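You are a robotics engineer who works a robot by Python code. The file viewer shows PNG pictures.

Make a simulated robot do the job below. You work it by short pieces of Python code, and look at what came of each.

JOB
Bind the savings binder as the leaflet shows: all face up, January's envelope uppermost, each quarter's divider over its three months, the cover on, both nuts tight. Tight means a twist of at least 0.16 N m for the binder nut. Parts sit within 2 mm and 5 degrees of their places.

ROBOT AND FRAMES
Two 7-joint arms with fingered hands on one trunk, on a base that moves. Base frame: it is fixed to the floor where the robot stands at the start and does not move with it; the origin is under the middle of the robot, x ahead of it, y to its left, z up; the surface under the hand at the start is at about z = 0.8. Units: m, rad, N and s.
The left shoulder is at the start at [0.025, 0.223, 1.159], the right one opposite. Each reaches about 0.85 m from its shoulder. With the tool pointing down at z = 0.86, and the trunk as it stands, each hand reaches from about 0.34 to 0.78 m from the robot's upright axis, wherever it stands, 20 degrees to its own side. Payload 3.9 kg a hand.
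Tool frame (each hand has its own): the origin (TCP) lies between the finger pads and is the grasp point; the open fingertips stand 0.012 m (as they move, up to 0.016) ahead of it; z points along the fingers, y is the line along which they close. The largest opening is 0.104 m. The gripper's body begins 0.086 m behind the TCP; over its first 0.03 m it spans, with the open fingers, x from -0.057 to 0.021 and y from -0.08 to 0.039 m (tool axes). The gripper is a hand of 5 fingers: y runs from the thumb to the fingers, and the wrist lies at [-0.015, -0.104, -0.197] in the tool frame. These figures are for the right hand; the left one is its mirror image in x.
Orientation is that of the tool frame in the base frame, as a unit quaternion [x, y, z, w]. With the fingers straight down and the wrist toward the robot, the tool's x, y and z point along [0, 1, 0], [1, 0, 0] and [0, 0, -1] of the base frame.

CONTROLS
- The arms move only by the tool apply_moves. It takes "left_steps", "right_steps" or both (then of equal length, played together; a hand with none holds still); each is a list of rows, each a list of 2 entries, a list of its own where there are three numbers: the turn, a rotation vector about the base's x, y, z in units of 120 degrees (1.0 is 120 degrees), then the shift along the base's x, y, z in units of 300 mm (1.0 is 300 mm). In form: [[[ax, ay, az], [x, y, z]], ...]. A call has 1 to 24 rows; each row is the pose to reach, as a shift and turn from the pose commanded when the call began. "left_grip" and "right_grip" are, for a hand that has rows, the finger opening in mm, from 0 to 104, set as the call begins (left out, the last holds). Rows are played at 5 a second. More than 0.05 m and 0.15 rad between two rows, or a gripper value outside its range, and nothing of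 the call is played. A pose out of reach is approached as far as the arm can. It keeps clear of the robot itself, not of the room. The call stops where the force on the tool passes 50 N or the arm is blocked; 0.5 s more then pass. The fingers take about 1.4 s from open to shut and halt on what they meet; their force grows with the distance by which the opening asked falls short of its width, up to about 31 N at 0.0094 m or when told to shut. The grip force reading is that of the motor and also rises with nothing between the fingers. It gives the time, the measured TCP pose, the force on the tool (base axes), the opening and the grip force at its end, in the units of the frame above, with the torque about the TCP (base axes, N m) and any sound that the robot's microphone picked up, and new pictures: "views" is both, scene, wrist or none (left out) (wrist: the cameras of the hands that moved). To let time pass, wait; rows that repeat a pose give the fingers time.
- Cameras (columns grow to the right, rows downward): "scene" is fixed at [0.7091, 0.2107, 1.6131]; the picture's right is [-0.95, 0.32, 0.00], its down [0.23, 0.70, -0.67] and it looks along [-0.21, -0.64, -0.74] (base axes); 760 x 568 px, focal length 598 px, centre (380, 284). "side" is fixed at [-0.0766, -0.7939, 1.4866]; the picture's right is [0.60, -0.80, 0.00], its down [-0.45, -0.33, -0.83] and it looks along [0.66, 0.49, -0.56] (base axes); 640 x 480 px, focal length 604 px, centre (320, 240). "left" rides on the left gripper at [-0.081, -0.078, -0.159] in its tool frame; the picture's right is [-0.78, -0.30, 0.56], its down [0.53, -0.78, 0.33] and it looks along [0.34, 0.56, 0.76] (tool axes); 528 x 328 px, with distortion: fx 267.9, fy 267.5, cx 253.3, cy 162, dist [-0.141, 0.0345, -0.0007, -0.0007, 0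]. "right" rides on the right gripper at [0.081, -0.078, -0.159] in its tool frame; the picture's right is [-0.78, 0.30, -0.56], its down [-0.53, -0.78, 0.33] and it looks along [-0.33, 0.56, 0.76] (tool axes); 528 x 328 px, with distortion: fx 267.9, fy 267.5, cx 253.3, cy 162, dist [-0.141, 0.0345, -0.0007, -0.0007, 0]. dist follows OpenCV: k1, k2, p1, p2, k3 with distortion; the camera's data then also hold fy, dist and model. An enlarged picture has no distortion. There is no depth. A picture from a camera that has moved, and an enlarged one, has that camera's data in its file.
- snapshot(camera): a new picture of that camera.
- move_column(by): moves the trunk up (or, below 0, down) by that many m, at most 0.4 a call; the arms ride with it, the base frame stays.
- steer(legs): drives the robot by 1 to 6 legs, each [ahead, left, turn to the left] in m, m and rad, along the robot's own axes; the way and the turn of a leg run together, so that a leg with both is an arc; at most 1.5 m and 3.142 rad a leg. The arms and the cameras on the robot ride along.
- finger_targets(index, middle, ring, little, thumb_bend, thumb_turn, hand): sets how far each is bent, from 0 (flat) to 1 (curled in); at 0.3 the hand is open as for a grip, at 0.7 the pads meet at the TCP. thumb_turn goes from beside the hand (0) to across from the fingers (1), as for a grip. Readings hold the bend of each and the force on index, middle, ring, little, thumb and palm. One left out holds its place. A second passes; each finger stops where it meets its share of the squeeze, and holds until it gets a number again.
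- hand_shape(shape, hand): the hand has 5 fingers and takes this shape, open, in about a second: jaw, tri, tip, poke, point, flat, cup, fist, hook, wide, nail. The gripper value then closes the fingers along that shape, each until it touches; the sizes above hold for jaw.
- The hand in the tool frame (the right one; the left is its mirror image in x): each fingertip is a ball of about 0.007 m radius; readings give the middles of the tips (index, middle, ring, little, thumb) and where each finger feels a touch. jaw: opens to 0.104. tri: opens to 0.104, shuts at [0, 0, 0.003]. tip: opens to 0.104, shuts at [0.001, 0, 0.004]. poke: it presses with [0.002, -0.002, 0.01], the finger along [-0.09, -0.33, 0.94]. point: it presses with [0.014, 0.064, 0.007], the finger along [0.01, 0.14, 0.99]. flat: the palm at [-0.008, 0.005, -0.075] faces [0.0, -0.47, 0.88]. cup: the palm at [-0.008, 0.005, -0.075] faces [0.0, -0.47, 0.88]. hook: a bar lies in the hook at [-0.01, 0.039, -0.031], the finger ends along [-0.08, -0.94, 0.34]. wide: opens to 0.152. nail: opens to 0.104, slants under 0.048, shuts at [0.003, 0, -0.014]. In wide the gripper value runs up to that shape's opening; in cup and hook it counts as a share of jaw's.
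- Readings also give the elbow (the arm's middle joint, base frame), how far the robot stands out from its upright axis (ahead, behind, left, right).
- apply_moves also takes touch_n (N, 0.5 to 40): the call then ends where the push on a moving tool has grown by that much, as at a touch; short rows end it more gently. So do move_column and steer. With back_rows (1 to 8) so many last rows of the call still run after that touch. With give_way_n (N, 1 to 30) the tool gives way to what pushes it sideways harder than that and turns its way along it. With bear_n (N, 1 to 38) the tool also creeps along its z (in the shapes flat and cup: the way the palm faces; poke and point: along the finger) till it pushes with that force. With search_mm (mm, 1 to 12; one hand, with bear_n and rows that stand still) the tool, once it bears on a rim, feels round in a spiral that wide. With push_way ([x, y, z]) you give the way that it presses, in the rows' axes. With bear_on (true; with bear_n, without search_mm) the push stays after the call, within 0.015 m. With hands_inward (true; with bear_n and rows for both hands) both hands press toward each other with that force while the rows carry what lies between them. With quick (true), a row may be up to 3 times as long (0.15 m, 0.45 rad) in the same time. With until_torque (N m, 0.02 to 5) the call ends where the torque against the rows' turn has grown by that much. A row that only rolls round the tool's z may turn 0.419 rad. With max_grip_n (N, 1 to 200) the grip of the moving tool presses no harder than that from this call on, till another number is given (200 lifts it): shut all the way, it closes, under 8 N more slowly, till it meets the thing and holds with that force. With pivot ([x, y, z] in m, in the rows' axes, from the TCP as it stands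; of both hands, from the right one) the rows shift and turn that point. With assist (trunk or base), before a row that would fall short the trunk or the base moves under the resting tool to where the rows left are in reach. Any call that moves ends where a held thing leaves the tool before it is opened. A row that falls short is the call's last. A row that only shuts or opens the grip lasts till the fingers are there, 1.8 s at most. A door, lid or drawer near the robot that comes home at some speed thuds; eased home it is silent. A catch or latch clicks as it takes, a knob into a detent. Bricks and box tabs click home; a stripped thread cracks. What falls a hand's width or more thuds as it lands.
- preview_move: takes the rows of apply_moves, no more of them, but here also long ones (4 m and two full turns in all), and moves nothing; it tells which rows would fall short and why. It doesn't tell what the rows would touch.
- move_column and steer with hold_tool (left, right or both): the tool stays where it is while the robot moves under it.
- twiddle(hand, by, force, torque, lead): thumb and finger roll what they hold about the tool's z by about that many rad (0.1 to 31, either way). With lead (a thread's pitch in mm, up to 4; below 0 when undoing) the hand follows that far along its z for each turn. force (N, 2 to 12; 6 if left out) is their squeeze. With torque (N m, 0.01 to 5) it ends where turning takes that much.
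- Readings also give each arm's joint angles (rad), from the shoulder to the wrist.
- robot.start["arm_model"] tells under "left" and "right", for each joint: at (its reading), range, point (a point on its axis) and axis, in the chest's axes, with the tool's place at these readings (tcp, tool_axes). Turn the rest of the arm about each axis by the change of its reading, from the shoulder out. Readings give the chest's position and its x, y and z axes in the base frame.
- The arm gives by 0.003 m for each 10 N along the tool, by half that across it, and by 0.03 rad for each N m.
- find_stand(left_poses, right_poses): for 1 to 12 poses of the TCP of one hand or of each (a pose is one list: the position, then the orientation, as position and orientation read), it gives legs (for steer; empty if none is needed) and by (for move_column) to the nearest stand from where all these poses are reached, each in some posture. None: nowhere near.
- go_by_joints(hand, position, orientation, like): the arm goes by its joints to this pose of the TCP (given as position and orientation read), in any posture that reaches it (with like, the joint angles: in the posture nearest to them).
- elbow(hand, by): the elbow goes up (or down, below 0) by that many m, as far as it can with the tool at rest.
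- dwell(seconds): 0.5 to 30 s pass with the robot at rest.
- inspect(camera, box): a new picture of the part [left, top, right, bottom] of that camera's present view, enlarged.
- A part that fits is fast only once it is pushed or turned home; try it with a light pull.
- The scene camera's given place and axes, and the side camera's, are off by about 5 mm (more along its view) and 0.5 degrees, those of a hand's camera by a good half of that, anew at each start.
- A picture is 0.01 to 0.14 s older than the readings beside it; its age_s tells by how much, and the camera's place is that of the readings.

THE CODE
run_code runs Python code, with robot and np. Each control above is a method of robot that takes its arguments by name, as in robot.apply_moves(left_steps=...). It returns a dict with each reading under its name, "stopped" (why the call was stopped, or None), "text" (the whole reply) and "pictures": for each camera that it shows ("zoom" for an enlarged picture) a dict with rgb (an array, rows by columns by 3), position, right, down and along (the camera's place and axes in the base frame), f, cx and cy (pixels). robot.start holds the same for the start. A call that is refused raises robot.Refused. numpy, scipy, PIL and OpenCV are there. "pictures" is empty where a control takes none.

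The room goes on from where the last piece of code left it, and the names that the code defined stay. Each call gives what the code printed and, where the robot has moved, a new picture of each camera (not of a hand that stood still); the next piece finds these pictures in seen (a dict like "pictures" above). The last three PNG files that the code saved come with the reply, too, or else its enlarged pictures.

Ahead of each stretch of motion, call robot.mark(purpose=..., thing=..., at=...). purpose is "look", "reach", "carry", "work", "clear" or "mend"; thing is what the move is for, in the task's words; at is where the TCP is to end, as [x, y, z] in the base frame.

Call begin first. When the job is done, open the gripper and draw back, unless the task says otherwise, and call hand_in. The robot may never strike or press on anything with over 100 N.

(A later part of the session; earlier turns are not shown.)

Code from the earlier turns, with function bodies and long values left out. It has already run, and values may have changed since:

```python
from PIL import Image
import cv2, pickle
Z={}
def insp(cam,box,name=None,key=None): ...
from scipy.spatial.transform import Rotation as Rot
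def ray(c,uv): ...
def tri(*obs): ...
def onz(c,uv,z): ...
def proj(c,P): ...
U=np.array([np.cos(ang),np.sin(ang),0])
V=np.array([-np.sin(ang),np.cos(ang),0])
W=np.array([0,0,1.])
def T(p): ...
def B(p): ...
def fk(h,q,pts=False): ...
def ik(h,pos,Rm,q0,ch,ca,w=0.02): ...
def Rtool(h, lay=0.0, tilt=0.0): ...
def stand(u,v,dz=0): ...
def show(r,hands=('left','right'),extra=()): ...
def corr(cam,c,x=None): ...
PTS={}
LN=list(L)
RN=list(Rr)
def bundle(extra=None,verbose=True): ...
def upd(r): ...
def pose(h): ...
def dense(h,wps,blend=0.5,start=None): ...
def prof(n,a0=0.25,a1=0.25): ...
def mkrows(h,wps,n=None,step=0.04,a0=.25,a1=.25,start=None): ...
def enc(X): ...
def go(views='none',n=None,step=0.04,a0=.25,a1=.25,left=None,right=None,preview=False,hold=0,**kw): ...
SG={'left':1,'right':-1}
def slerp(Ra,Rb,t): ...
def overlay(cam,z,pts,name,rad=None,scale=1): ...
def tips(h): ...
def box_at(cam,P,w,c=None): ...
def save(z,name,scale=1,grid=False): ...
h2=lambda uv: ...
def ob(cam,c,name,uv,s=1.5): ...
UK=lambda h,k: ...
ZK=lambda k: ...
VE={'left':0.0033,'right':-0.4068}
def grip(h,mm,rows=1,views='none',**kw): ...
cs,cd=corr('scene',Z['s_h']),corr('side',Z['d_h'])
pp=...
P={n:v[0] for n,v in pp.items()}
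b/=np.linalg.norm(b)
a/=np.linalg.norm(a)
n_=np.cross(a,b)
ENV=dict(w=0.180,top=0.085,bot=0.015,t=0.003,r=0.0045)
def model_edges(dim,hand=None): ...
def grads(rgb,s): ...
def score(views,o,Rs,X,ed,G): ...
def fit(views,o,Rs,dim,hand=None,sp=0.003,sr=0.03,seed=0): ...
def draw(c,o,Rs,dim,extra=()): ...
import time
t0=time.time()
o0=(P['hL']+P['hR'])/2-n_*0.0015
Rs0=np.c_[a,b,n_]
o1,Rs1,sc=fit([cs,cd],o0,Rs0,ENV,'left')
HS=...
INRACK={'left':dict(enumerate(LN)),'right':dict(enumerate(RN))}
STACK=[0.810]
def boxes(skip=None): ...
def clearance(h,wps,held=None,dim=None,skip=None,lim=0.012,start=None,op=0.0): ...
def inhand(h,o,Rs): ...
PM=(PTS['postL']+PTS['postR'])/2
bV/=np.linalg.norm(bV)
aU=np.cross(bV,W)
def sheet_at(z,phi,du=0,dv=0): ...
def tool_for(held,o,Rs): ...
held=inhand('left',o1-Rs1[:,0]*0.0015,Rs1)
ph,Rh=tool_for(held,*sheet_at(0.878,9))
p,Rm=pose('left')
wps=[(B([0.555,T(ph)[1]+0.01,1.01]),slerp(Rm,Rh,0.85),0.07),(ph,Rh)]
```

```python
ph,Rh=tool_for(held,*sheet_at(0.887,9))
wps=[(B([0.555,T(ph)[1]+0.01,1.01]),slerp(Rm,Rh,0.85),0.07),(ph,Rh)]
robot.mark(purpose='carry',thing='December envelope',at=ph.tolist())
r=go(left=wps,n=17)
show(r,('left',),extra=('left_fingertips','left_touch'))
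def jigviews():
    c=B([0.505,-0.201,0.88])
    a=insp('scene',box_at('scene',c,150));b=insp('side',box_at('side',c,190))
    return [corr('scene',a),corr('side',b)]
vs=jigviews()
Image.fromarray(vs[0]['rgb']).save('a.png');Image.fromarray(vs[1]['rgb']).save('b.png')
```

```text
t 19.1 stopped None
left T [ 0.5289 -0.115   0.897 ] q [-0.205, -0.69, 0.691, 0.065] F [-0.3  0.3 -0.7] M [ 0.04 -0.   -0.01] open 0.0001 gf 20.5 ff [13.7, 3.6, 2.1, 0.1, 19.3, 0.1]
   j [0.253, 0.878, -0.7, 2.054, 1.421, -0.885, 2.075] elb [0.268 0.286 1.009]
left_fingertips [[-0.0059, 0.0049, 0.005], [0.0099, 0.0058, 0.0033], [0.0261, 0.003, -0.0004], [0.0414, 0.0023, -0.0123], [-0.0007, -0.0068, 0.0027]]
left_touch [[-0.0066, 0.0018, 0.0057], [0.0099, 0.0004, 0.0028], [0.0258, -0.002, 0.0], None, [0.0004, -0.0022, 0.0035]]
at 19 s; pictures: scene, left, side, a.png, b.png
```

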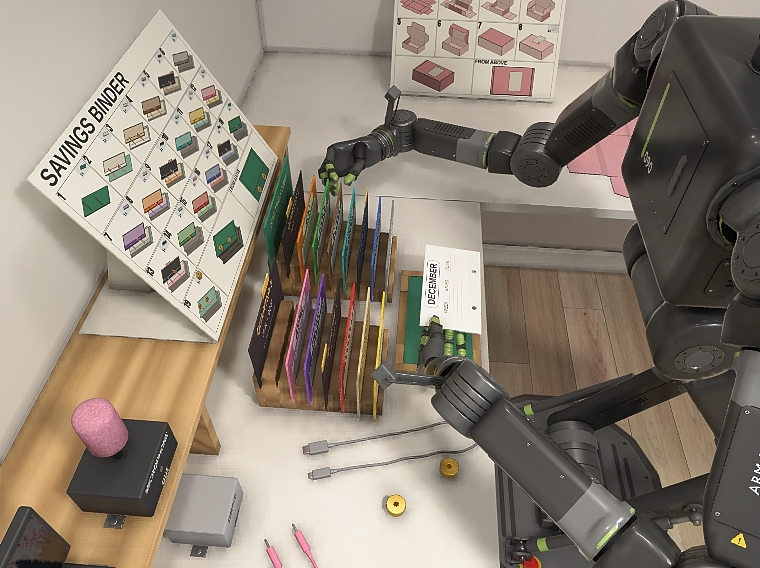

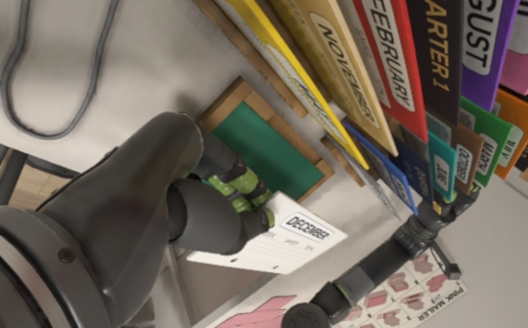

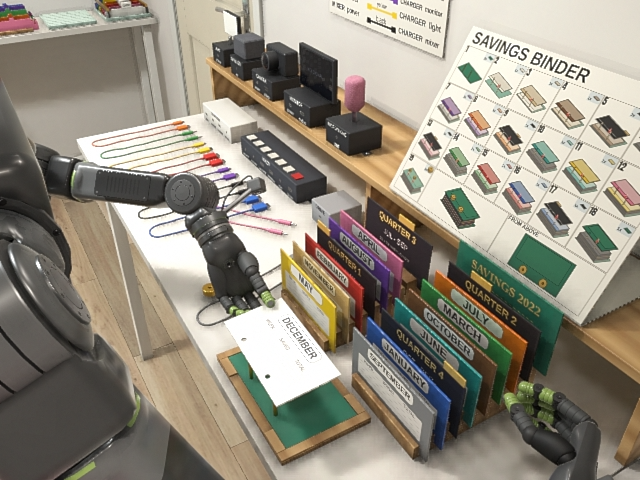

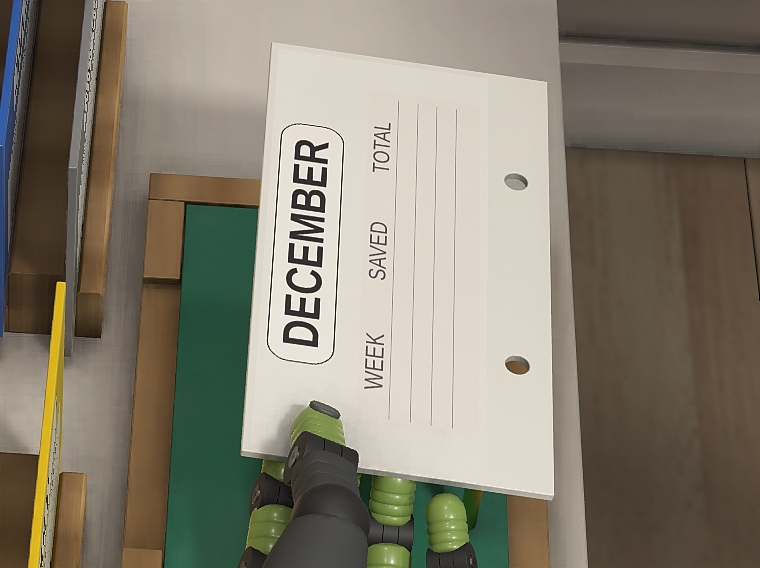

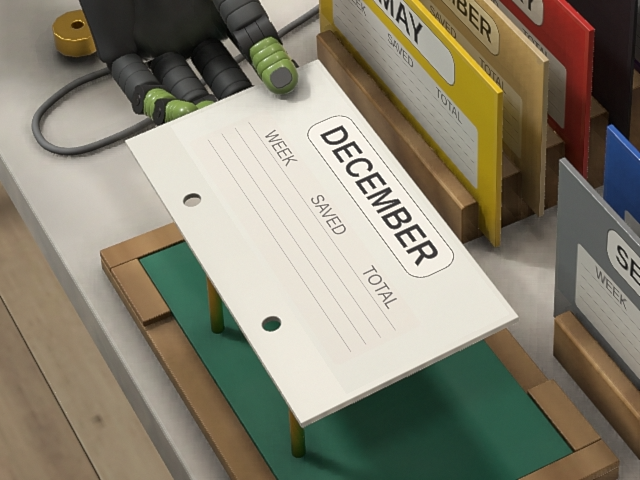

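```python
pk=[('TR',(273,43),(518,317)),('BR',(546,82),(303,420)),('BL',(554,495),(125,139)),('TL',(241,451),(318,60)),('hR',(515.5,181.5),(271,323.5)),('hL',(517,365),(192,199.5))]
P={}
for n,a_,b_ in pk:
    P[n],e=tri((vs[0],a_),(vs[1],b_));print(n,T(P[n]),e)
def kabsch(A,Bm):
    ca,cb=A.mean(0),Bm.mean(0);Uu,S_,Vt=np.linalg.svd((Bm-cb).T@(A-ca));D=np.diag([1,1,np.linalg.det(Uu@Vt)]);R_=Uu@D@Vt
    return cb-R_@ca,R_
A=np.array([[.086,-.09,.0015],[-.012,-.09,.0015],[-.012,.09,.0015],[.086,.09,.0015],[0,-.04,.0015],[0,.04,.0015]])
o2,Rs2=kabsch(A,np.array([P[n] for n,_,_ in pk]))
print((np.array([P[n] for n,_,_ in pk])-o2)@Rs2)
from scipy.optimize import minimize
G1=[grads(c['rgb'],1.0) for c in vs];G2=[grads(c['rgb'],2.0) for c in vs]
def dimfit(vs,o,Rs,dim,hand,keys=('w','top','bot','t','r')):
    x=np.zeros(6+len(keys))
    for s in (2.,1.):
        G=[grads(c['rgb'],s) for c in vs]
        def f(x):
            d=dict(dim);d.update({k:dim[k]+x[6+i]*1e-3 for i,k in enumerate(keys)})
            return -score(vs,o,Rs,(x[:6]*np.r_[[1e-3]*3,[1e-2]*3])[None],model_edges(d,hand),G)[0]
        rs=minimize(f,x,method='Nelder-Mead',options=dict(initial_simplex=np.vstack([x,x+np.eye(len(x))*.4]),maxfev=900,xatol=.02,fatol=.05));x=rs.x
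    d=dict(dim);d.update({k:dim[k]+x[6+i]*1e-3 for i,k in enumerate(keys)})
    return o+x[:3]*1e-3,Rot.from_rotvec(x[3:6]*1e-2).as_matrix()@Rs,d,-rs.fun
o3,Rs3,d3,sc=dimfit(vs,o2,Rs2,dict(ENV,top=.086,bot=.012,r=.004),'left');print(d3,sc,T(o3),T(Rs3.T))
Image.fromarray(draw(vs[0],o3,Rs3,d3)).save('a.png');Image.fromarray(draw(vs[1],o3,Rs3,d3)).save('b.png')
```

```text
TR [ 0.5434 -0.2939  0.8983] [0.0001, 0.0001]
BR [ 0.4496 -0.2908  0.8905] [0.0002, 0.0002]
BL [ 0.4543 -0.1106  0.891 ] [0.0001, 0.0001]
TL [ 0.549  -0.1135  0.8986] [0.0003, 0.0003]
hR [ 0.4613 -0.2415  0.8912] [0.0003, 0.0003]
hL [ 0.4636 -0.1611  0.8914] [0.0002, 0.0002]
[[ 0.084  -0.0903  0.0016]
 [-0.0101 -0.09    0.0016]
 [-0.0107  0.0903  0.0017]
 [ 0.0845  0.0902  0.0015]
 [ 0.0001 -0.0404  0.0013]
 [ 0.0002  0.0401  0.0013]]
{'w': np.float64(0.18081942299806095), 'top': np.float64(0.0843893337438556), 'bot': np.float64(0.010884634955984854), 't': np.float64(0.002414851990807209), 'r': np.float64(0.0038842567961386966)} 1038.8115473473504 [ 0.4625 -0.2013  0.8902] [[ 0.9957 -0.0309  0.0879]
 [ 0.0307  0.9995  0.0035]
 [-0.088  -0.0008  0.9961]]
at 19 s; pictures: a.png, b.png
```

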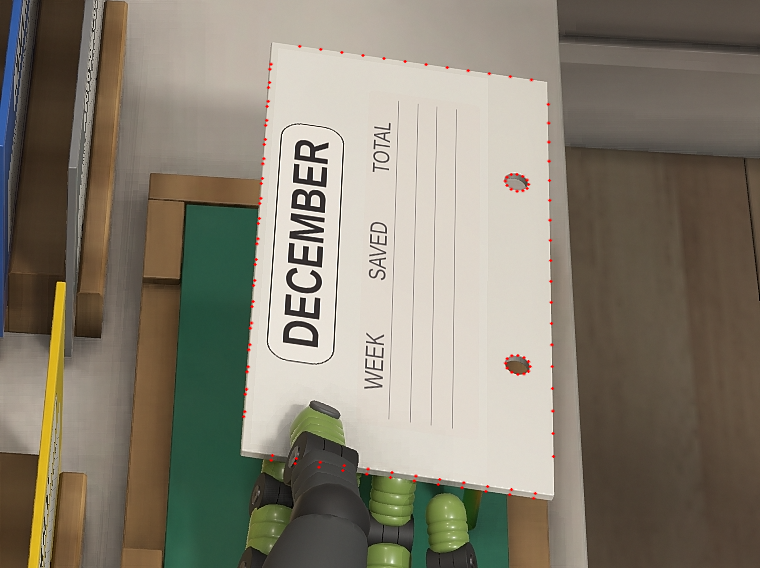

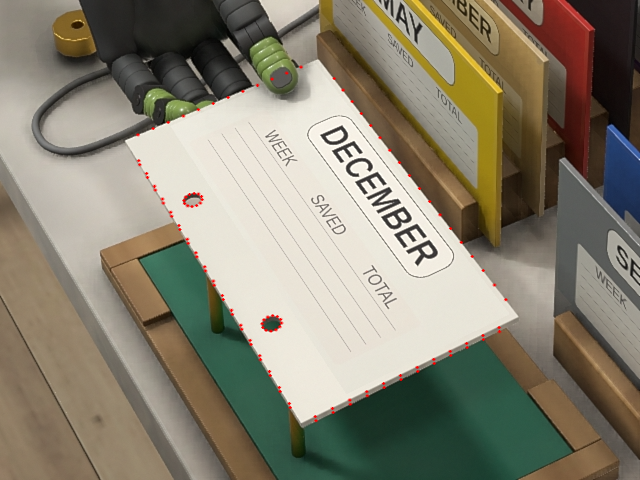

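```python
ENV=dict(w=0.1805,top=0.0844,bot=0.0107,t=0.0025,r=0.004)
print('old',held[0],Rot.from_matrix(held[1]).as_rotvec())
h2_=inhand('left',o3,Rs3);print('new',h2_[0],np.rad2deg(Rot.from_matrix(h2_[1]@held[1].T).as_rotvec()))
print('hand orientation error',np.rad2deg(T(Rot.from_matrix(pose('left')[1]@Rh.T).as_rotvec())))
held=h2_
def refine(vs,o,Rs,dim,hand):
    x=np.zeros(6);ed=model_edges(dim,hand)
    for s in (2.,1.):
        G=[grads(c['rgb'],s) for c in vs]
        f=lambda x:-score(vs,o,Rs,(x*np.r_[[1e-3]*3,[1e-2]*3])[None],ed,G)[0]
        rs=minimize(f,x,method='Nelder-Mead',options=dict(initial_simplex=np.vstack([x,x+np.eye(6)*.3]),maxfev=400,xatol=.02,fatol=.05));x=rs.x
    return o+x[:3]*1e-3,Rot.from_rotvec(x[3:6]*1e-2).as_matrix()@Rs,-rs.fun
def report(o,Rs):
    out=[]
    for n,s_ in (('postL',1),('postR',-1)):
        d=T(o+Rs[:,1]*0.04*s_-PTS[n])*1000;out.append(np.round(d,1))
    print('holes-posts mm L',out[0],'R',out[1],'phi %.1f psi %.1f yaw %.1f'%(np.rad2deg(np.arcsin(Rs[2,0])),np.rad2deg(np.arcsin(Rs[2,1])),np.rad2deg(np.arcsin(-Rs[:,1]@aU))))
def measure(h,held,dim,sp=0.001,sr=0.01,pics=True):
    p,Rm=pose(h);o,Rs=p+Rm@held[0],Rm@held[1];vs=jigviews()
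    o,Rs,sc=fit(vs,o,Rs,dim,h,sp,sr);o,Rs,sc=refine(vs,o,Rs,dim,h);print('score',round(sc));report(o,Rs)
    if pics:
        ims=[draw(c,o,Rs,dim,[PTS['postL'],PTS['postR']]) for c in vs]
        Image.fromarray(np.hstack([ims[0][:,180:640],np.pad(ims[1][:,40:600],((0,88),(0,0),(0,0)))])).save('a.png')
    return o,Rs
ph,Rh=tool_for(held,*sheet_at(0.8715,9))
robot.mark(purpose='carry',thing='December envelope',at=ph.tolist())
r=go(left=[(ph,Rh)],n=4)
show(r,('left',))
print('hand error',T(pose('left')[0]-ph)*1000,np.rad2deg(T(Rot.from_matrix(pose('left')[1]@Rh.T).as_rotvec())))
o,Rs=measure('left',held,ENV)
```

```text
old [ 0.0616 -0.0071  0.0859] [-0.0243 -2.2392  2.1531]
new [ 0.067  -0.0095  0.0856] [-0.016   1.5383 -3.9911]
hand orientation error [ 0.0157 -0.0936 -0.201 ]
t 20.4 stopped None
left T [ 0.5329 -0.1142  0.883 ] q [-0.215, -0.684, 0.696, 0.031] F [-0.7  0.4 -0.1] M [-0.01 -0.03 -0.03] open 0.0001 gf 20.0 ff [14.0, 3.3, 2.2, 0.0, 19.2, 0.0]
   j [0.206, 0.869, -0.698, 2.032, 1.375, -0.803, 2.023] elb [0.263 0.286 1.001]
hand error [-0.4322 -1.1687  0.5941] [-0.0733  0.2175  0.2346]
score 1074
holes-posts mm L [0.2 0.1 7.1] R [0.3 0.2 7.4] phi 8.9 psi -0.2 yaw 0.1
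at 20 s; pictures: scene, left, side, a.png
```

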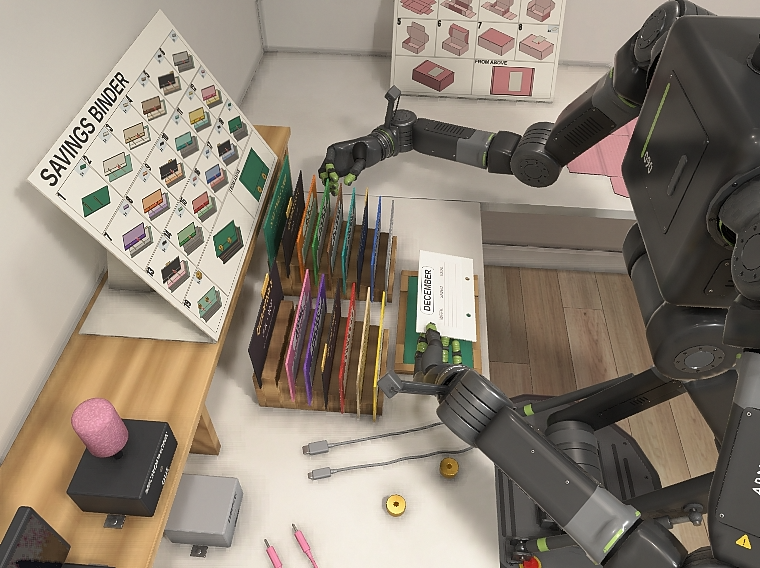

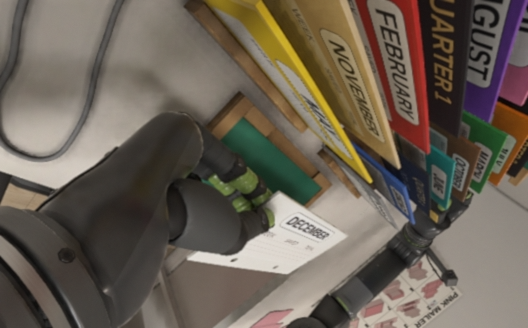

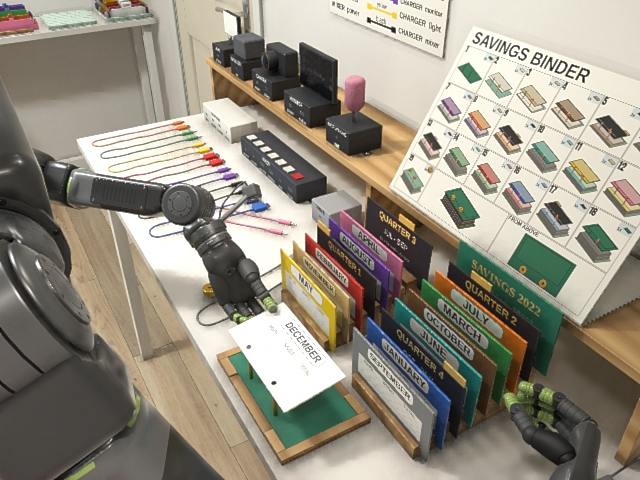

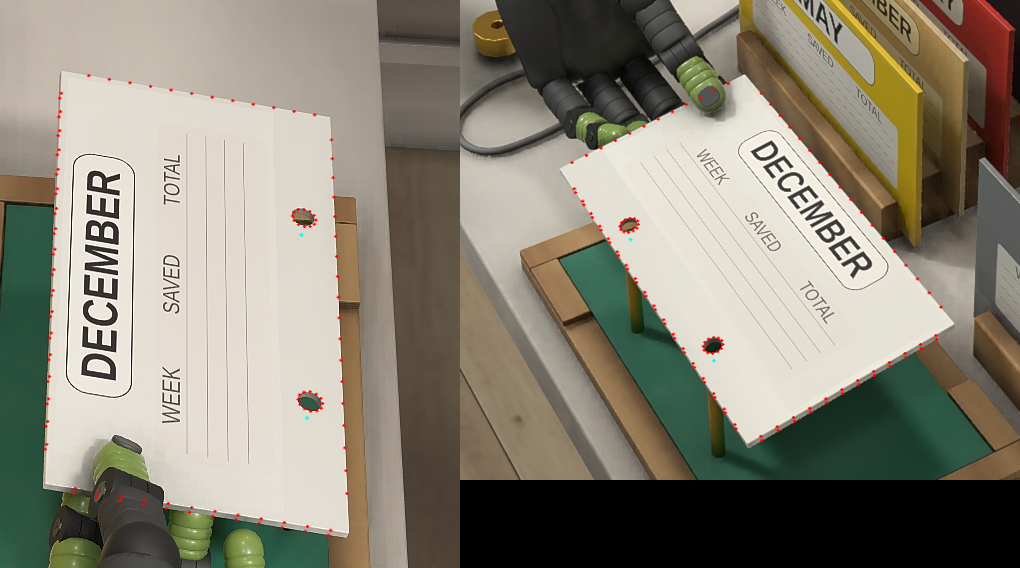

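```python
def lowest(h,held,phi,margin=0.004,op=0.010,dim=ENV):
    z=0.862
    while z-0.001>STACK[0]+0.0015+dim['bot']*np.sin(np.deg2rad(phi))+0.001:
        pz,Rz=tool_for(held,*sheet_at(z-0.001,phi))
        c=clearance(h,[(pz+V*SG[h]*0.03,Rz)],start=(pz,Rz),lim=margin,op=op)
        if [k for k in c if k.split('-')[1] in('jig','stack','table','nut1','nut2')]:break
        z-=0.001
    return z
def rows_to(h,poses):
    p0,R0=pose(h)
    return enc([np.r_[p_-p0,Rot.from_matrix(R_@R0.T).as_rotvec()] for p_,R_ in poses])
def thread(h,o,Rs,zend,phi1=17,phi0=9,zmid=0.8705,touch=4):
    held=inhand(h,o,Rs);p0,R0=pose(h);poses=[]
    pm,Rm=tool_for(held,*sheet_at(zmid,phi0))
    dist=max(np.linalg.norm(pm-p0),Rot.from_matrix(Rm@R0.T).magnitude()*0.12)
    k=int(np.ceil(dist/0.005))+1
    for t in prof(k,.2,.4): poses.append((p0+(pm-p0)*t,slerp(R0,Rm,t)))
    zs=[0.8675,0.8645,0.8615]
    for z in zs:
        if z>zend+0.001: poses.append(tool_for(held,*sheet_at(z,phi0+(0.8705-z)/0.009*3)))
    m=max(2,int(np.ceil((0.8615-zend)/0.005)),int(np.ceil((phi1-phi0-3)/3)))
    for t in np.arange(1,m+1)/m: poses.append(tool_for(held,*sheet_at(min(0.8615,zend+.001)*(1-t)+zend*t if zend>0.8605 else 0.8615+(zend-0.8615)*t,phi0+3+(phi1-phi0-3)*t)))
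    robot.mark(purpose='carry',thing=THING[0],at=poses[-1][0].tolist())
    r=robot.apply_moves(**{h+'_steps':rows_to(h,poses)},touch_n=touch);upd(r)
    return r,held
THING=['December envelope']
held=inhand('left',o,Rs)
ze=lowest('left',held,17);print(ze,T(tool_for(held,*sheet_at(ze,17))[0]))
r,held=thread('left',o,Rs,ze)
show(r,('left',))
o,Rs=measure('left',held,ENV)
```

```text
0.852 [ 0.5307 -0.1145  0.8717]
t 22.9 stopped None
left T [ 0.5319 -0.1137  0.8685] q [-0.263, -0.666, 0.698, -0.016] F [-1.  -0.5  0.3] M [ 0.05  0.03 -0.01] open 0.0001 gf 19.8 ff [14.8, 2.7, 1.9, 0.1, 19.6, 0.0]
   j [0.141, 0.862, -0.7, 2.023, 1.312, -0.681, 1.897] elb [0.245 0.283 1.   ]
score 944
holes-posts mm L [  0.3   0.2 -16. ] R [ -0.3   0.3 -14.8] phi 18.5 psi -0.8 yaw -0.5
at 23 s; pictures: scene, left, side, a.png
```

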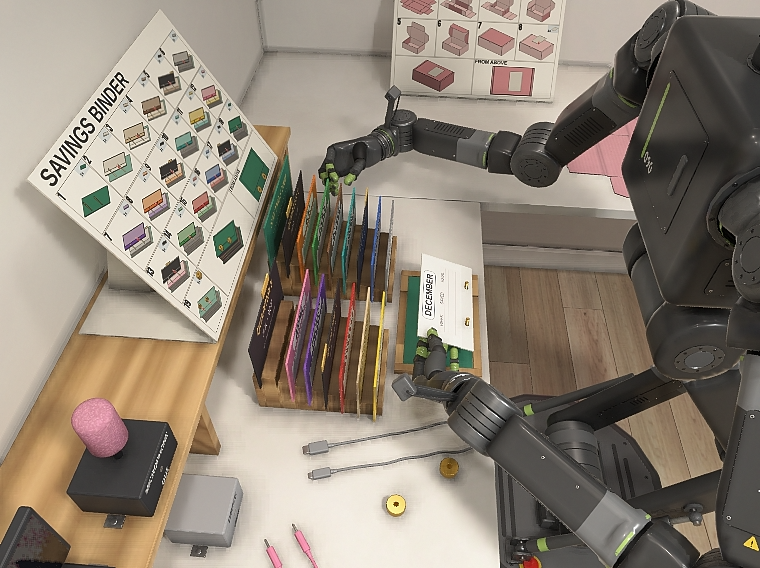

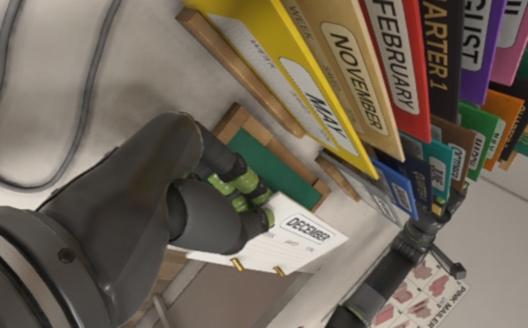

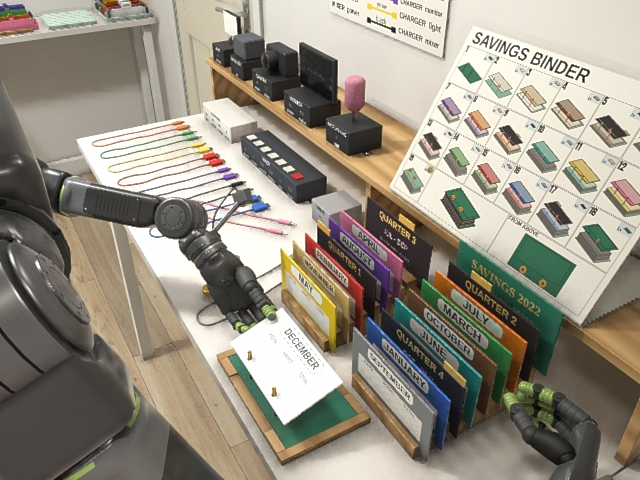

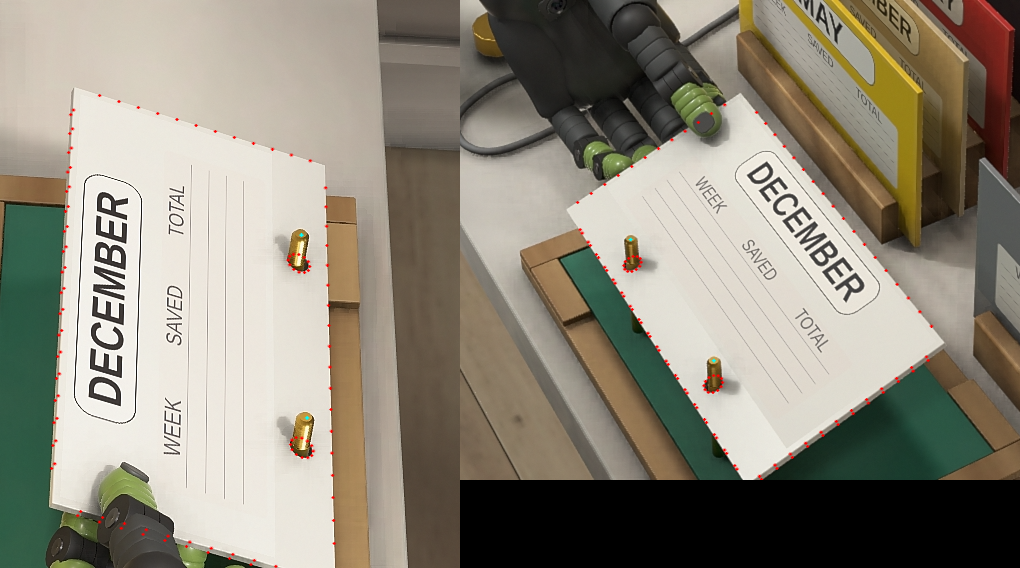

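```python
p,Rm=pose('left')
tg=p+V*0.04+W*0.003
robot.mark(purpose='clear',thing='December envelope',at=tg.tolist())
r=robot.apply_moves(left_steps=rows_to('left',[(p,Rm),(p+V*0.006+W*0.001,Rm),(p+V*0.022+W*0.002,Rm),(tg,Rm)]),left_grip=9);upd(r)
show(r,('left',));print([l for l in r['text'].split('\n') if 'sound' in l or 'hear' in l])
vs=jigviews()
def pair(vs,name='a.png'):
    Image.fromarray(np.hstack([vs[0]['rgb'][:,180:640],np.pad(vs[1]['rgb'][:,40:600],((0,88),(0,0),(0,0)))])).save(name)
pair(vs)
```

```text
t 25.2 stopped None
left T [ 0.5331 -0.0727  0.8731] q [-0.263, -0.666, 0.698, -0.018] F [ 0.1 -0.1  0.2] M [-0.01  0.01 -0.02] open 0.008 gf 0.1 ff [0.1, 0.0, 0.1, 0.1, 0.0, 0.1]
   j [0.096, 0.967, -0.642, 2.007, 1.504, -0.656, 1.738] elb [0.234 0.307 1.026]
[]
at 25 s; pictures: scene, left, side, a.png
```

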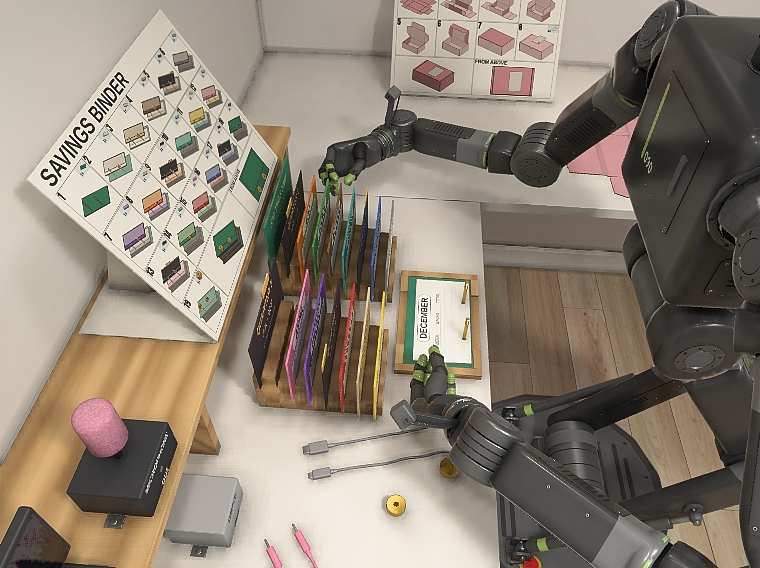

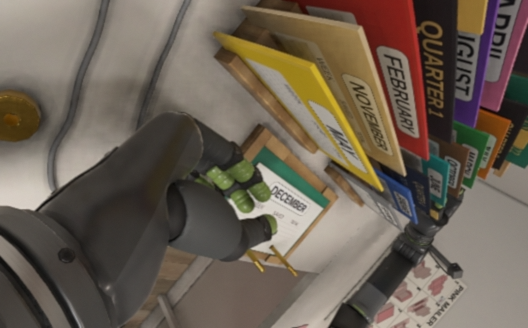

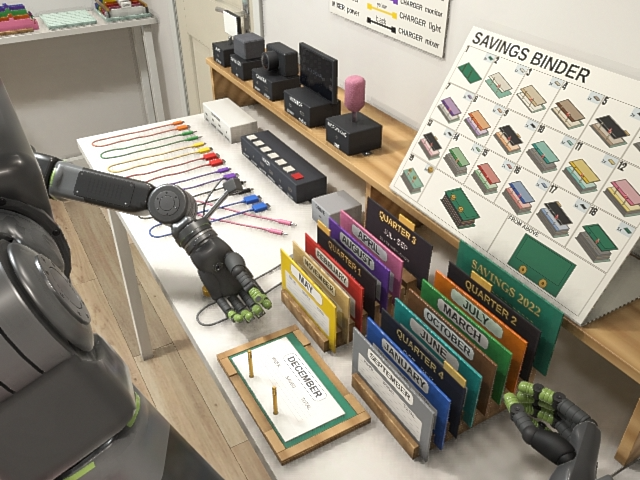

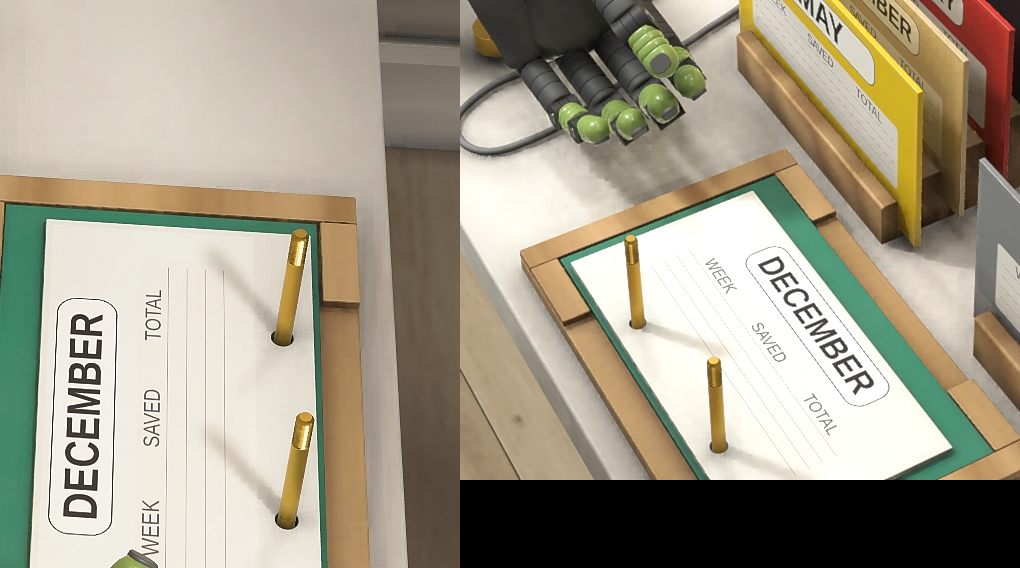

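```python
def flatfit(dim,z,hand=None,pics=False):
    vs=[corr('scene',insp('scene',box_at('scene',B([0.505,-0.201,z+0.01]),150))),corr('side',insp('side',box_at('side',B([0.505,-0.201,z+0.01]),190)))]
    o,Rs=sheet_at(z,0);o,Rs,sc=fit(vs,o,Rs,dim,hand,0.0008,0.008);o,Rs,sc=refine(vs,o,Rs,dim,hand)
    print('lying: score',round(sc),'mid z %.4f'%o[2],end=' ');report(o,Rs)
    return o,Rs,vs
o,Rs,vs=flatfit(ENV,0.8113)
STACK[0]=0.8125
NAME={'Dec':'December envelope','Nov':'November envelope','Oct':'October envelope','Sep':'September envelope','Aug':'August envelope','Jul':'July envelope','Jun':'June envelope','May':'May envelope','Apr':'April envelope','Mar':'March envelope','Feb':'February envelope','Jan':'January envelope','Q1':'quarter 1 divider','Q2':'quarter 2 divider','Q3':'quarter 3 divider','Q4':'quarter 4 divider','Cov':'cover'}
def slot(n):
    return ('left',LN.index(n)) if n in LN else ('right',RN.index(n))
def grasp_pose(n,below=0.017,depth=0.0035,edge=None,du=0.):
    h,k=slot(n);e=VE[h] if edge is None else edge
    return B([UK(h,k)-0.0003+du,e-SG[h]*depth,ZK(k)-below]),Rtool(h,0,0)
def reach_wps(n,out=0.035,**kw):
    h,k=slot(n);pg,Rg=grasp_pose(n,**kw);p,Rm=pose(h);s=SG[h];g=T(pg);t=T(p)
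    vo=VE[h]+s*out;wps=[]
    if t[0]<0.58:
        wps.append((B([0.555,vo,max(g[2],0.895)]),slerp(Rm,Rg,0.55),0.04))
    wps+=[(B([g[0],vo,g[2]]),Rg,0.012),(pg,Rg)]
    return h,wps
def rackview(n,name='b.png'):
    h,k=slot(n);c=B([UK(h,k),VE[h],ZK(k)-0.02])
    a=insp('scene',box_at('scene',c,127));b=insp('side',box_at('side',c,107))
    Image.fromarray(np.hstack([a['rgb'][:,150:610],np.pad(b['rgb'][:,60:580],((0,88),(0,0),(0,0)))])).save(name)
h,wps=reach_wps('Nov')
print(clearance(h,wps,skip='Nov',op=0.008))
print(len(mkrows(h,wps,None,0.035,.15,.5)))
```

```text
lying: score 1090 mid z 0.8115 holes-posts mm L [  0.3   0.8 -53.6] R [  0.4   0.9 -53.5] phi 0.1 psi -0.1 yaw 0.0
{'hand-nut1': (11.7, 0.22, 18), 'hand-May': (1.8, 0.99, 19), 'hand-Feb': (-5.5, 1.0, 6), 'hand-Q1': (9.7, 1.0, 7)}
17
at 25 s; pictures: 079_zoom.png, 080_zoom.png
```

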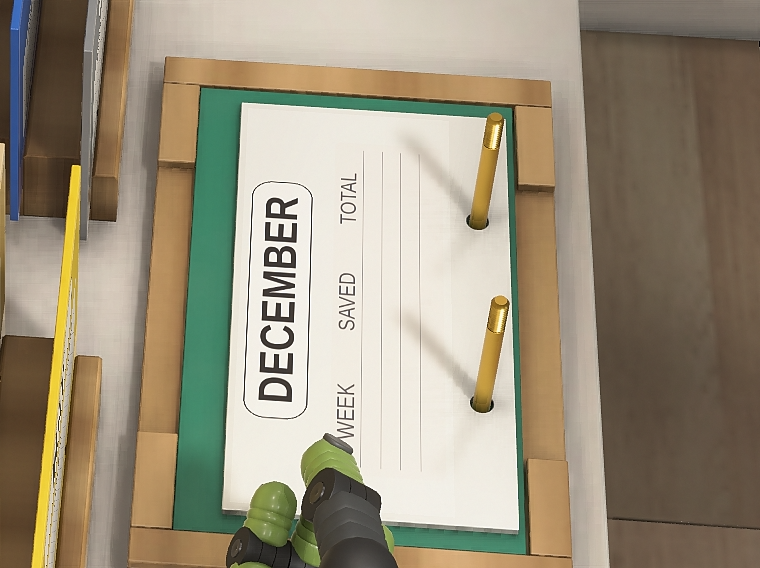

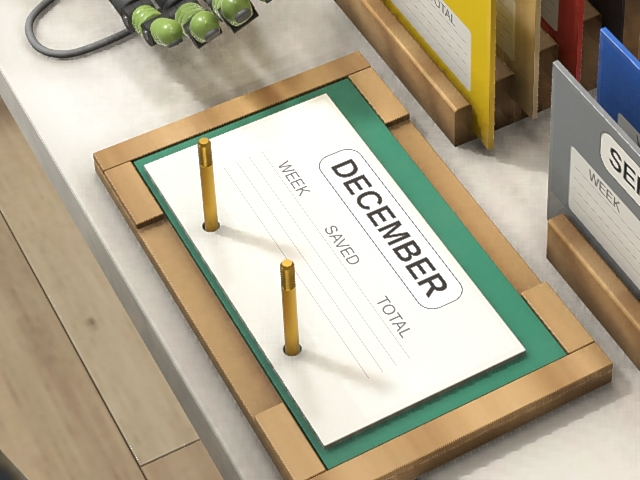

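```python
THING[0]=NAME['Nov']
robot.mark(purpose='reach',thing=THING[0],at=wps[-1][0].tolist())
r=go(left=wps,step=0.035,a0=.15,a1=.5)
show(r,('left',));print('err',T(pose(h)[0]-wps[-1][0])*1000)
rackview('Nov')
```

```text
t 29.7 stopped None
left T [ 0.6315 -0.0015  0.891 ] q [0.59, 0.392, -0.586, 0.394] F [1.2 1.1 0.2] M [ 0.02 -0.    0.  ] open 0.0102 gf 0.1 ff [0.0, 1.0, 0.0, 0.1, 1.5, 0.0]
   j [0.026, 0.476, -0.072, 1.468, 2.14, -0.909, -0.148] elb [0.225 0.19  0.927]
err [-0.9973 -1.3168 -0.6   ]
at 30 s; pictures: scene, left, side, b.png
```

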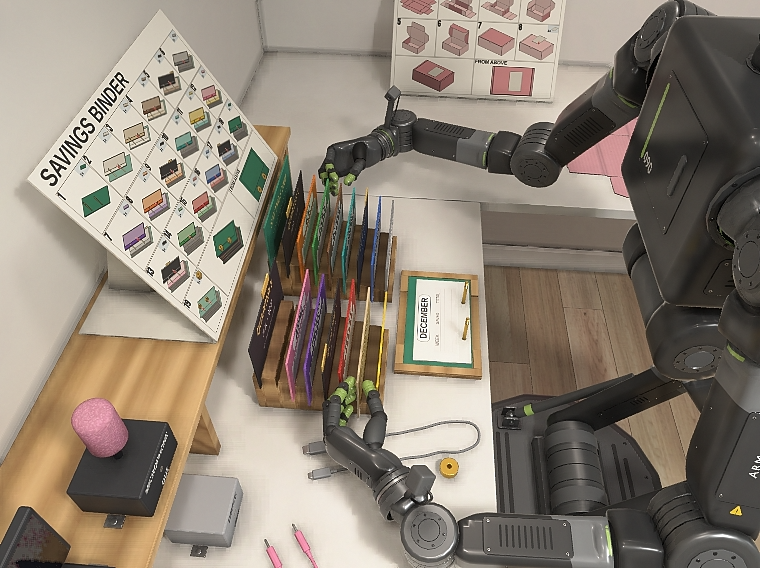

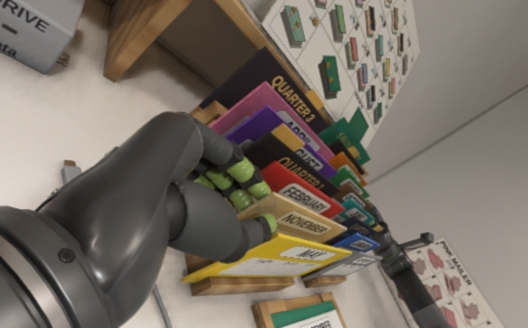

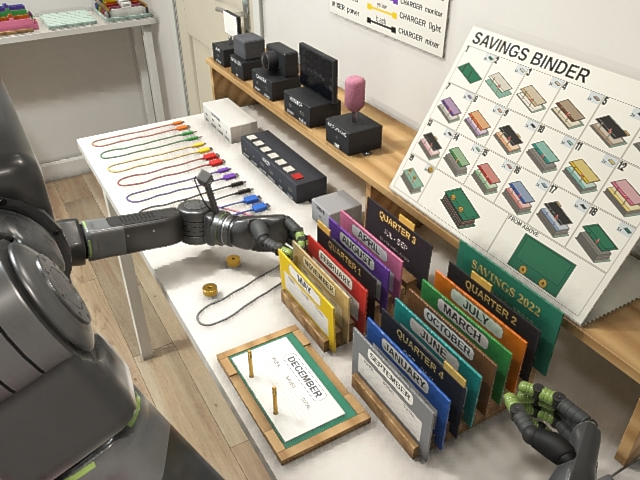

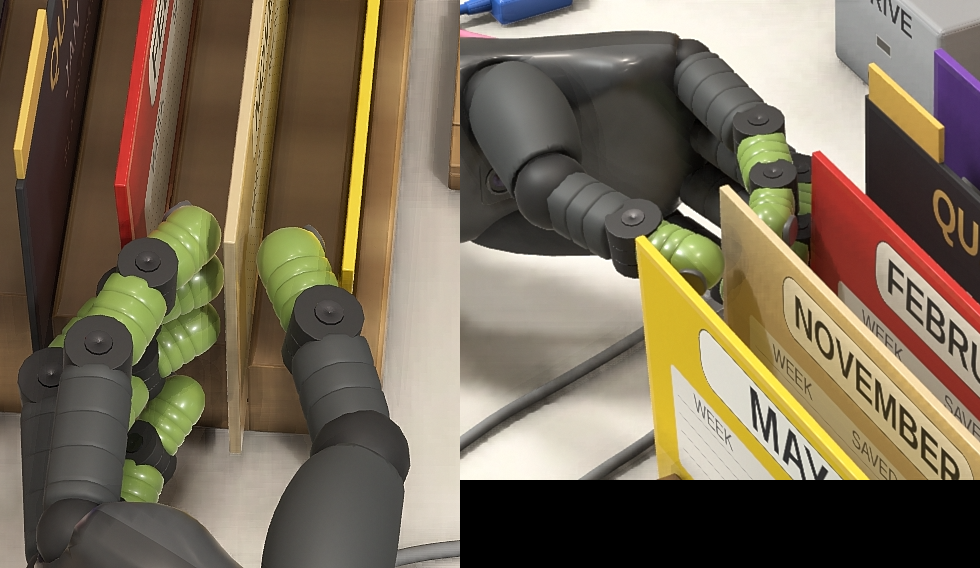

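```python
HELD0={'left':(held[0].copy(),held[1].copy())}
Mx=np.diag([-1.,1,1]);Sb=np.diag([1.,-1,1])
HELD0['right']=(Mx@held[0],Mx@held[1]@Sb)
print(HELD0)
def pinch(h):
    r=grip(h,0,max_grip_n=20)
    ff=r[h+'_finger forces'];print('pinch',ff,r[h+'_opening'],r.get(h+'_touch'),r['stopped'])
    return ff[0]>4 and ff[4]>8 and ff[1]>0.8
def carry_wps(n,held,zh=0.880,lift=0.122):
    h,k=slot(n);p,Rm=pose(h);Rg=Rtool(h,0,0);ph,Rh=tool_for(held,*sheet_at(zh,9));t=T(p)
    z1=t[2]+lift
    return h,[(p+W*lift,Rg,0.022),(B([0.55,T(ph)[1]+SG[h]*0.012,min(z1-0.012,1.01)]),slerp(Rg,Rh,0.85),0.07),(ph,Rh)]
def upright(n):
    h,k=slot(n);v=VE[h]-SG[h]*0.09
    return inhand(h,B([UK(h,k),v,ZK(k)-0.0844]),np.c_[W,V,-U])
def chk(h,wps,hd,dim,n):
    c=clearance(h,wps,hd,dim,skip=n,lim=0.010)
    return {k:v for k,v in c.items() if not (k.startswith('sheet-rack') and v[1]<0.15) and not (k.startswith('hand') and v[1]<0.1)}
hd=(HELD0['left'][0]+np.array([0.002,0,0]),HELD0['left'][1])
h,wps=carry_wps('Nov',hd)
print(chk(h,wps,upright('Nov'),ENV,'Nov'),len(mkrows(h,wps,None,0.04,.25,.25)))
```

```text
{'left': (array([ 0.0666, -0.0092,  0.084 ]), array([[-0.9937, -0.0382, -0.1051],
       [ 0.1034,  0.0435, -0.9937],
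       [ 0.0426, -0.9983, -0.0393]])), 'right': (array([-0.0666, -0.0092,  0.084 ]), array([[ 0.9937, -0.0382,  0.1051],
       [ 0.1034, -0.0435, -0.9937],
       [ 0.0426,  0.9983, -0.0393]]))}
{'sheet-pL': (5.2, 1.0, 81), 'sheet-pR': (2.6, 1.0, 27)} 19
at 30 s; pictures: none, as the robot has not moved
```

```python
def carry(n,hd,dim,zh=0.881,**kw):
    h,wps=carry_wps(n,hd,zh,**kw)
    robot.mark(purpose='carry',thing=NAME[n],at=wps[-1][0].tolist())
    r=go(**{h:wps},step=0.038,a0=.28,a1=.22);show(r,(h,));print(r.get(h+'_touch'))
    return r
robot.mark(purpose='reach',thing=THING[0],at=pose('left')[0].tolist())
if pinch('left'):
    r=carry('Nov',hd,ENV)
    o,Rs=measure('left',hd,ENV,0.003,0.03);print(inhand('left',o,Rs))
```

```text
pinch [9.4, 4.5, 3.0, 0.2, 15.8, 0.0] 0.0019 [[-0.0061, 0.0008, 0.0038], [0.0108, 0.0019, 0.0025], [0.0269, 0.0016, -0.0002], None, [-0.0007, -0.0007, 0.002]] None
t 35.3 stopped None
left T [ 0.5338 -0.1139  0.894 ] q [-0.218, -0.682, 0.697, 0.031] F [-0.8 -0.8  0.1] M [ 0.04 -0.03  0.01] open 0.0006 gf 19.3 ff [12.5, 4.9, 0.8, 0.1, 16.4, 0.0]
   j [0.286, 0.925, -0.789, 2.056, 1.396, -0.745, 2.065] elb [0.271 0.297 1.024]
[[-0.0025, 0.0032, 0.0033], [0.0091, 0.0012, 0.0038], [0.0262, -0.002, -0.0007], None, [0.0011, -0.001, 0.0022]]
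score 826
holes-posts mm L [-5.9  4.5 21.4] R [-9.3  4.6 23.3] phi 6.2 psi -1.3 yaw -2.4
(array([ 0.0735, -0.0152,  0.0797]), array([[-0.9848, -0.0719, -0.1578],
       [ 0.1529,  0.0701, -0.9858],
       [ 0.0819, -0.995 , -0.058 ]]))
at 35 s; pictures: scene, left, side, a.png
```

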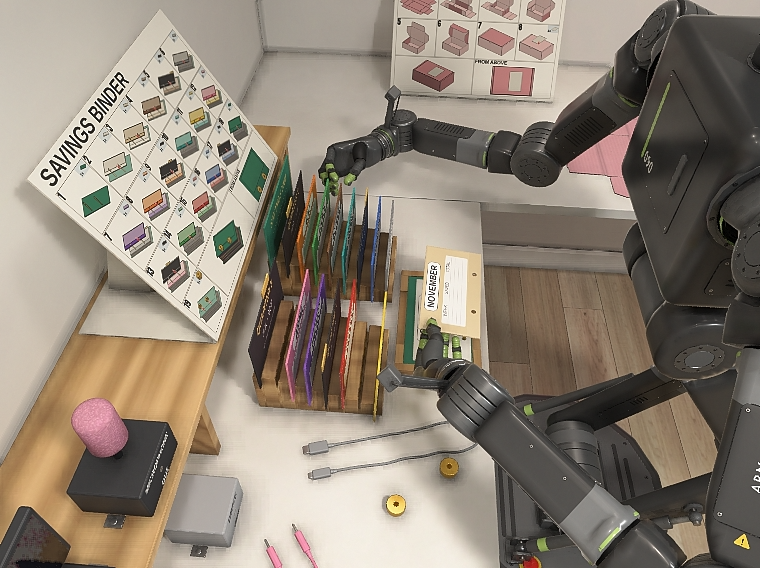

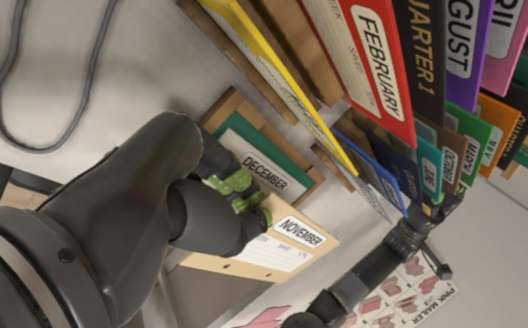

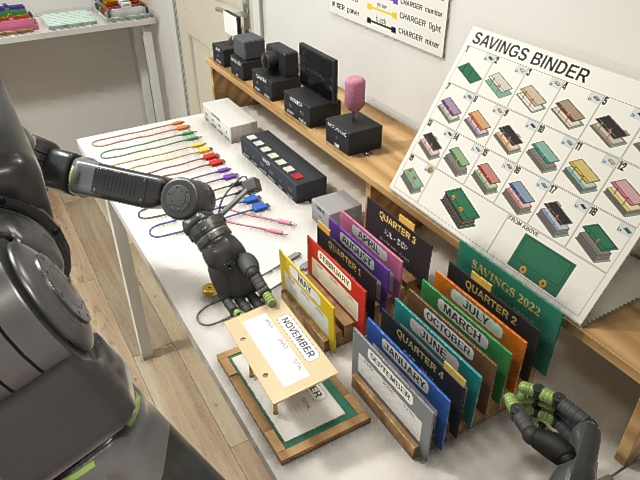

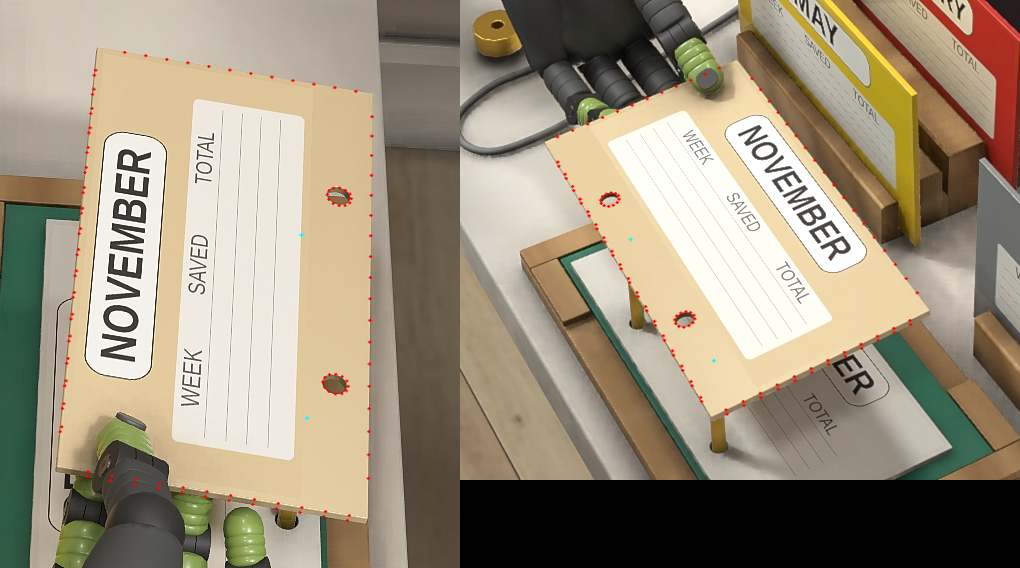

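```python
def errs(o,Rs): return [T(o+Rs[:,1]*0.04*s_-PTS[n]) for n,s_ in (('postL',1),('postR',-1))]
def align_thread(h,o,Rs,dim,phi1=16,margin=0.006,zend=None):
    held=inhand(h,o,Rs);e=np.array(errs(o,Rs))
    if np.abs(e[:,:2]).max()>0.002 or o[2]>0.876:
        ph,Rh=tool_for(held,*sheet_at(0.8715,9))
        robot.mark(purpose='carry',thing=THING[0],at=ph.tolist())
        r=go(**{h:[(ph,Rh)]},n=4,a0=.2,a1=.5)
        o,Rs=measure(h,held,dim);held=inhand(h,o,Rs);e=np.array(errs(o,Rs))
    if np.abs(e[:,:2]).max()>0.0025 or e[:,2].min()<0.002:
        print('NOT ALIGNED');return o,Rs,held
    ze=lowest(h,held,phi1,margin,dim=dim) if zend is None else zend;print('zend',ze)
    r,held=thread(h,o,Rs,ze,phi1);show(r,(h,))
    o,Rs=measure(h,held,dim)
    return o,Rs,held
o,Rs,held=align_thread('left',o,Rs,ENV)
```

```text
score 866
holes-posts mm L [ 1.2 -1.   4.8] R [ 3.  -0.9  5. ] phi 10.1 psi -0.1 yaw 1.3
NOT ALIGNED
at 36 s; pictures: scene, left, side, a.png
```

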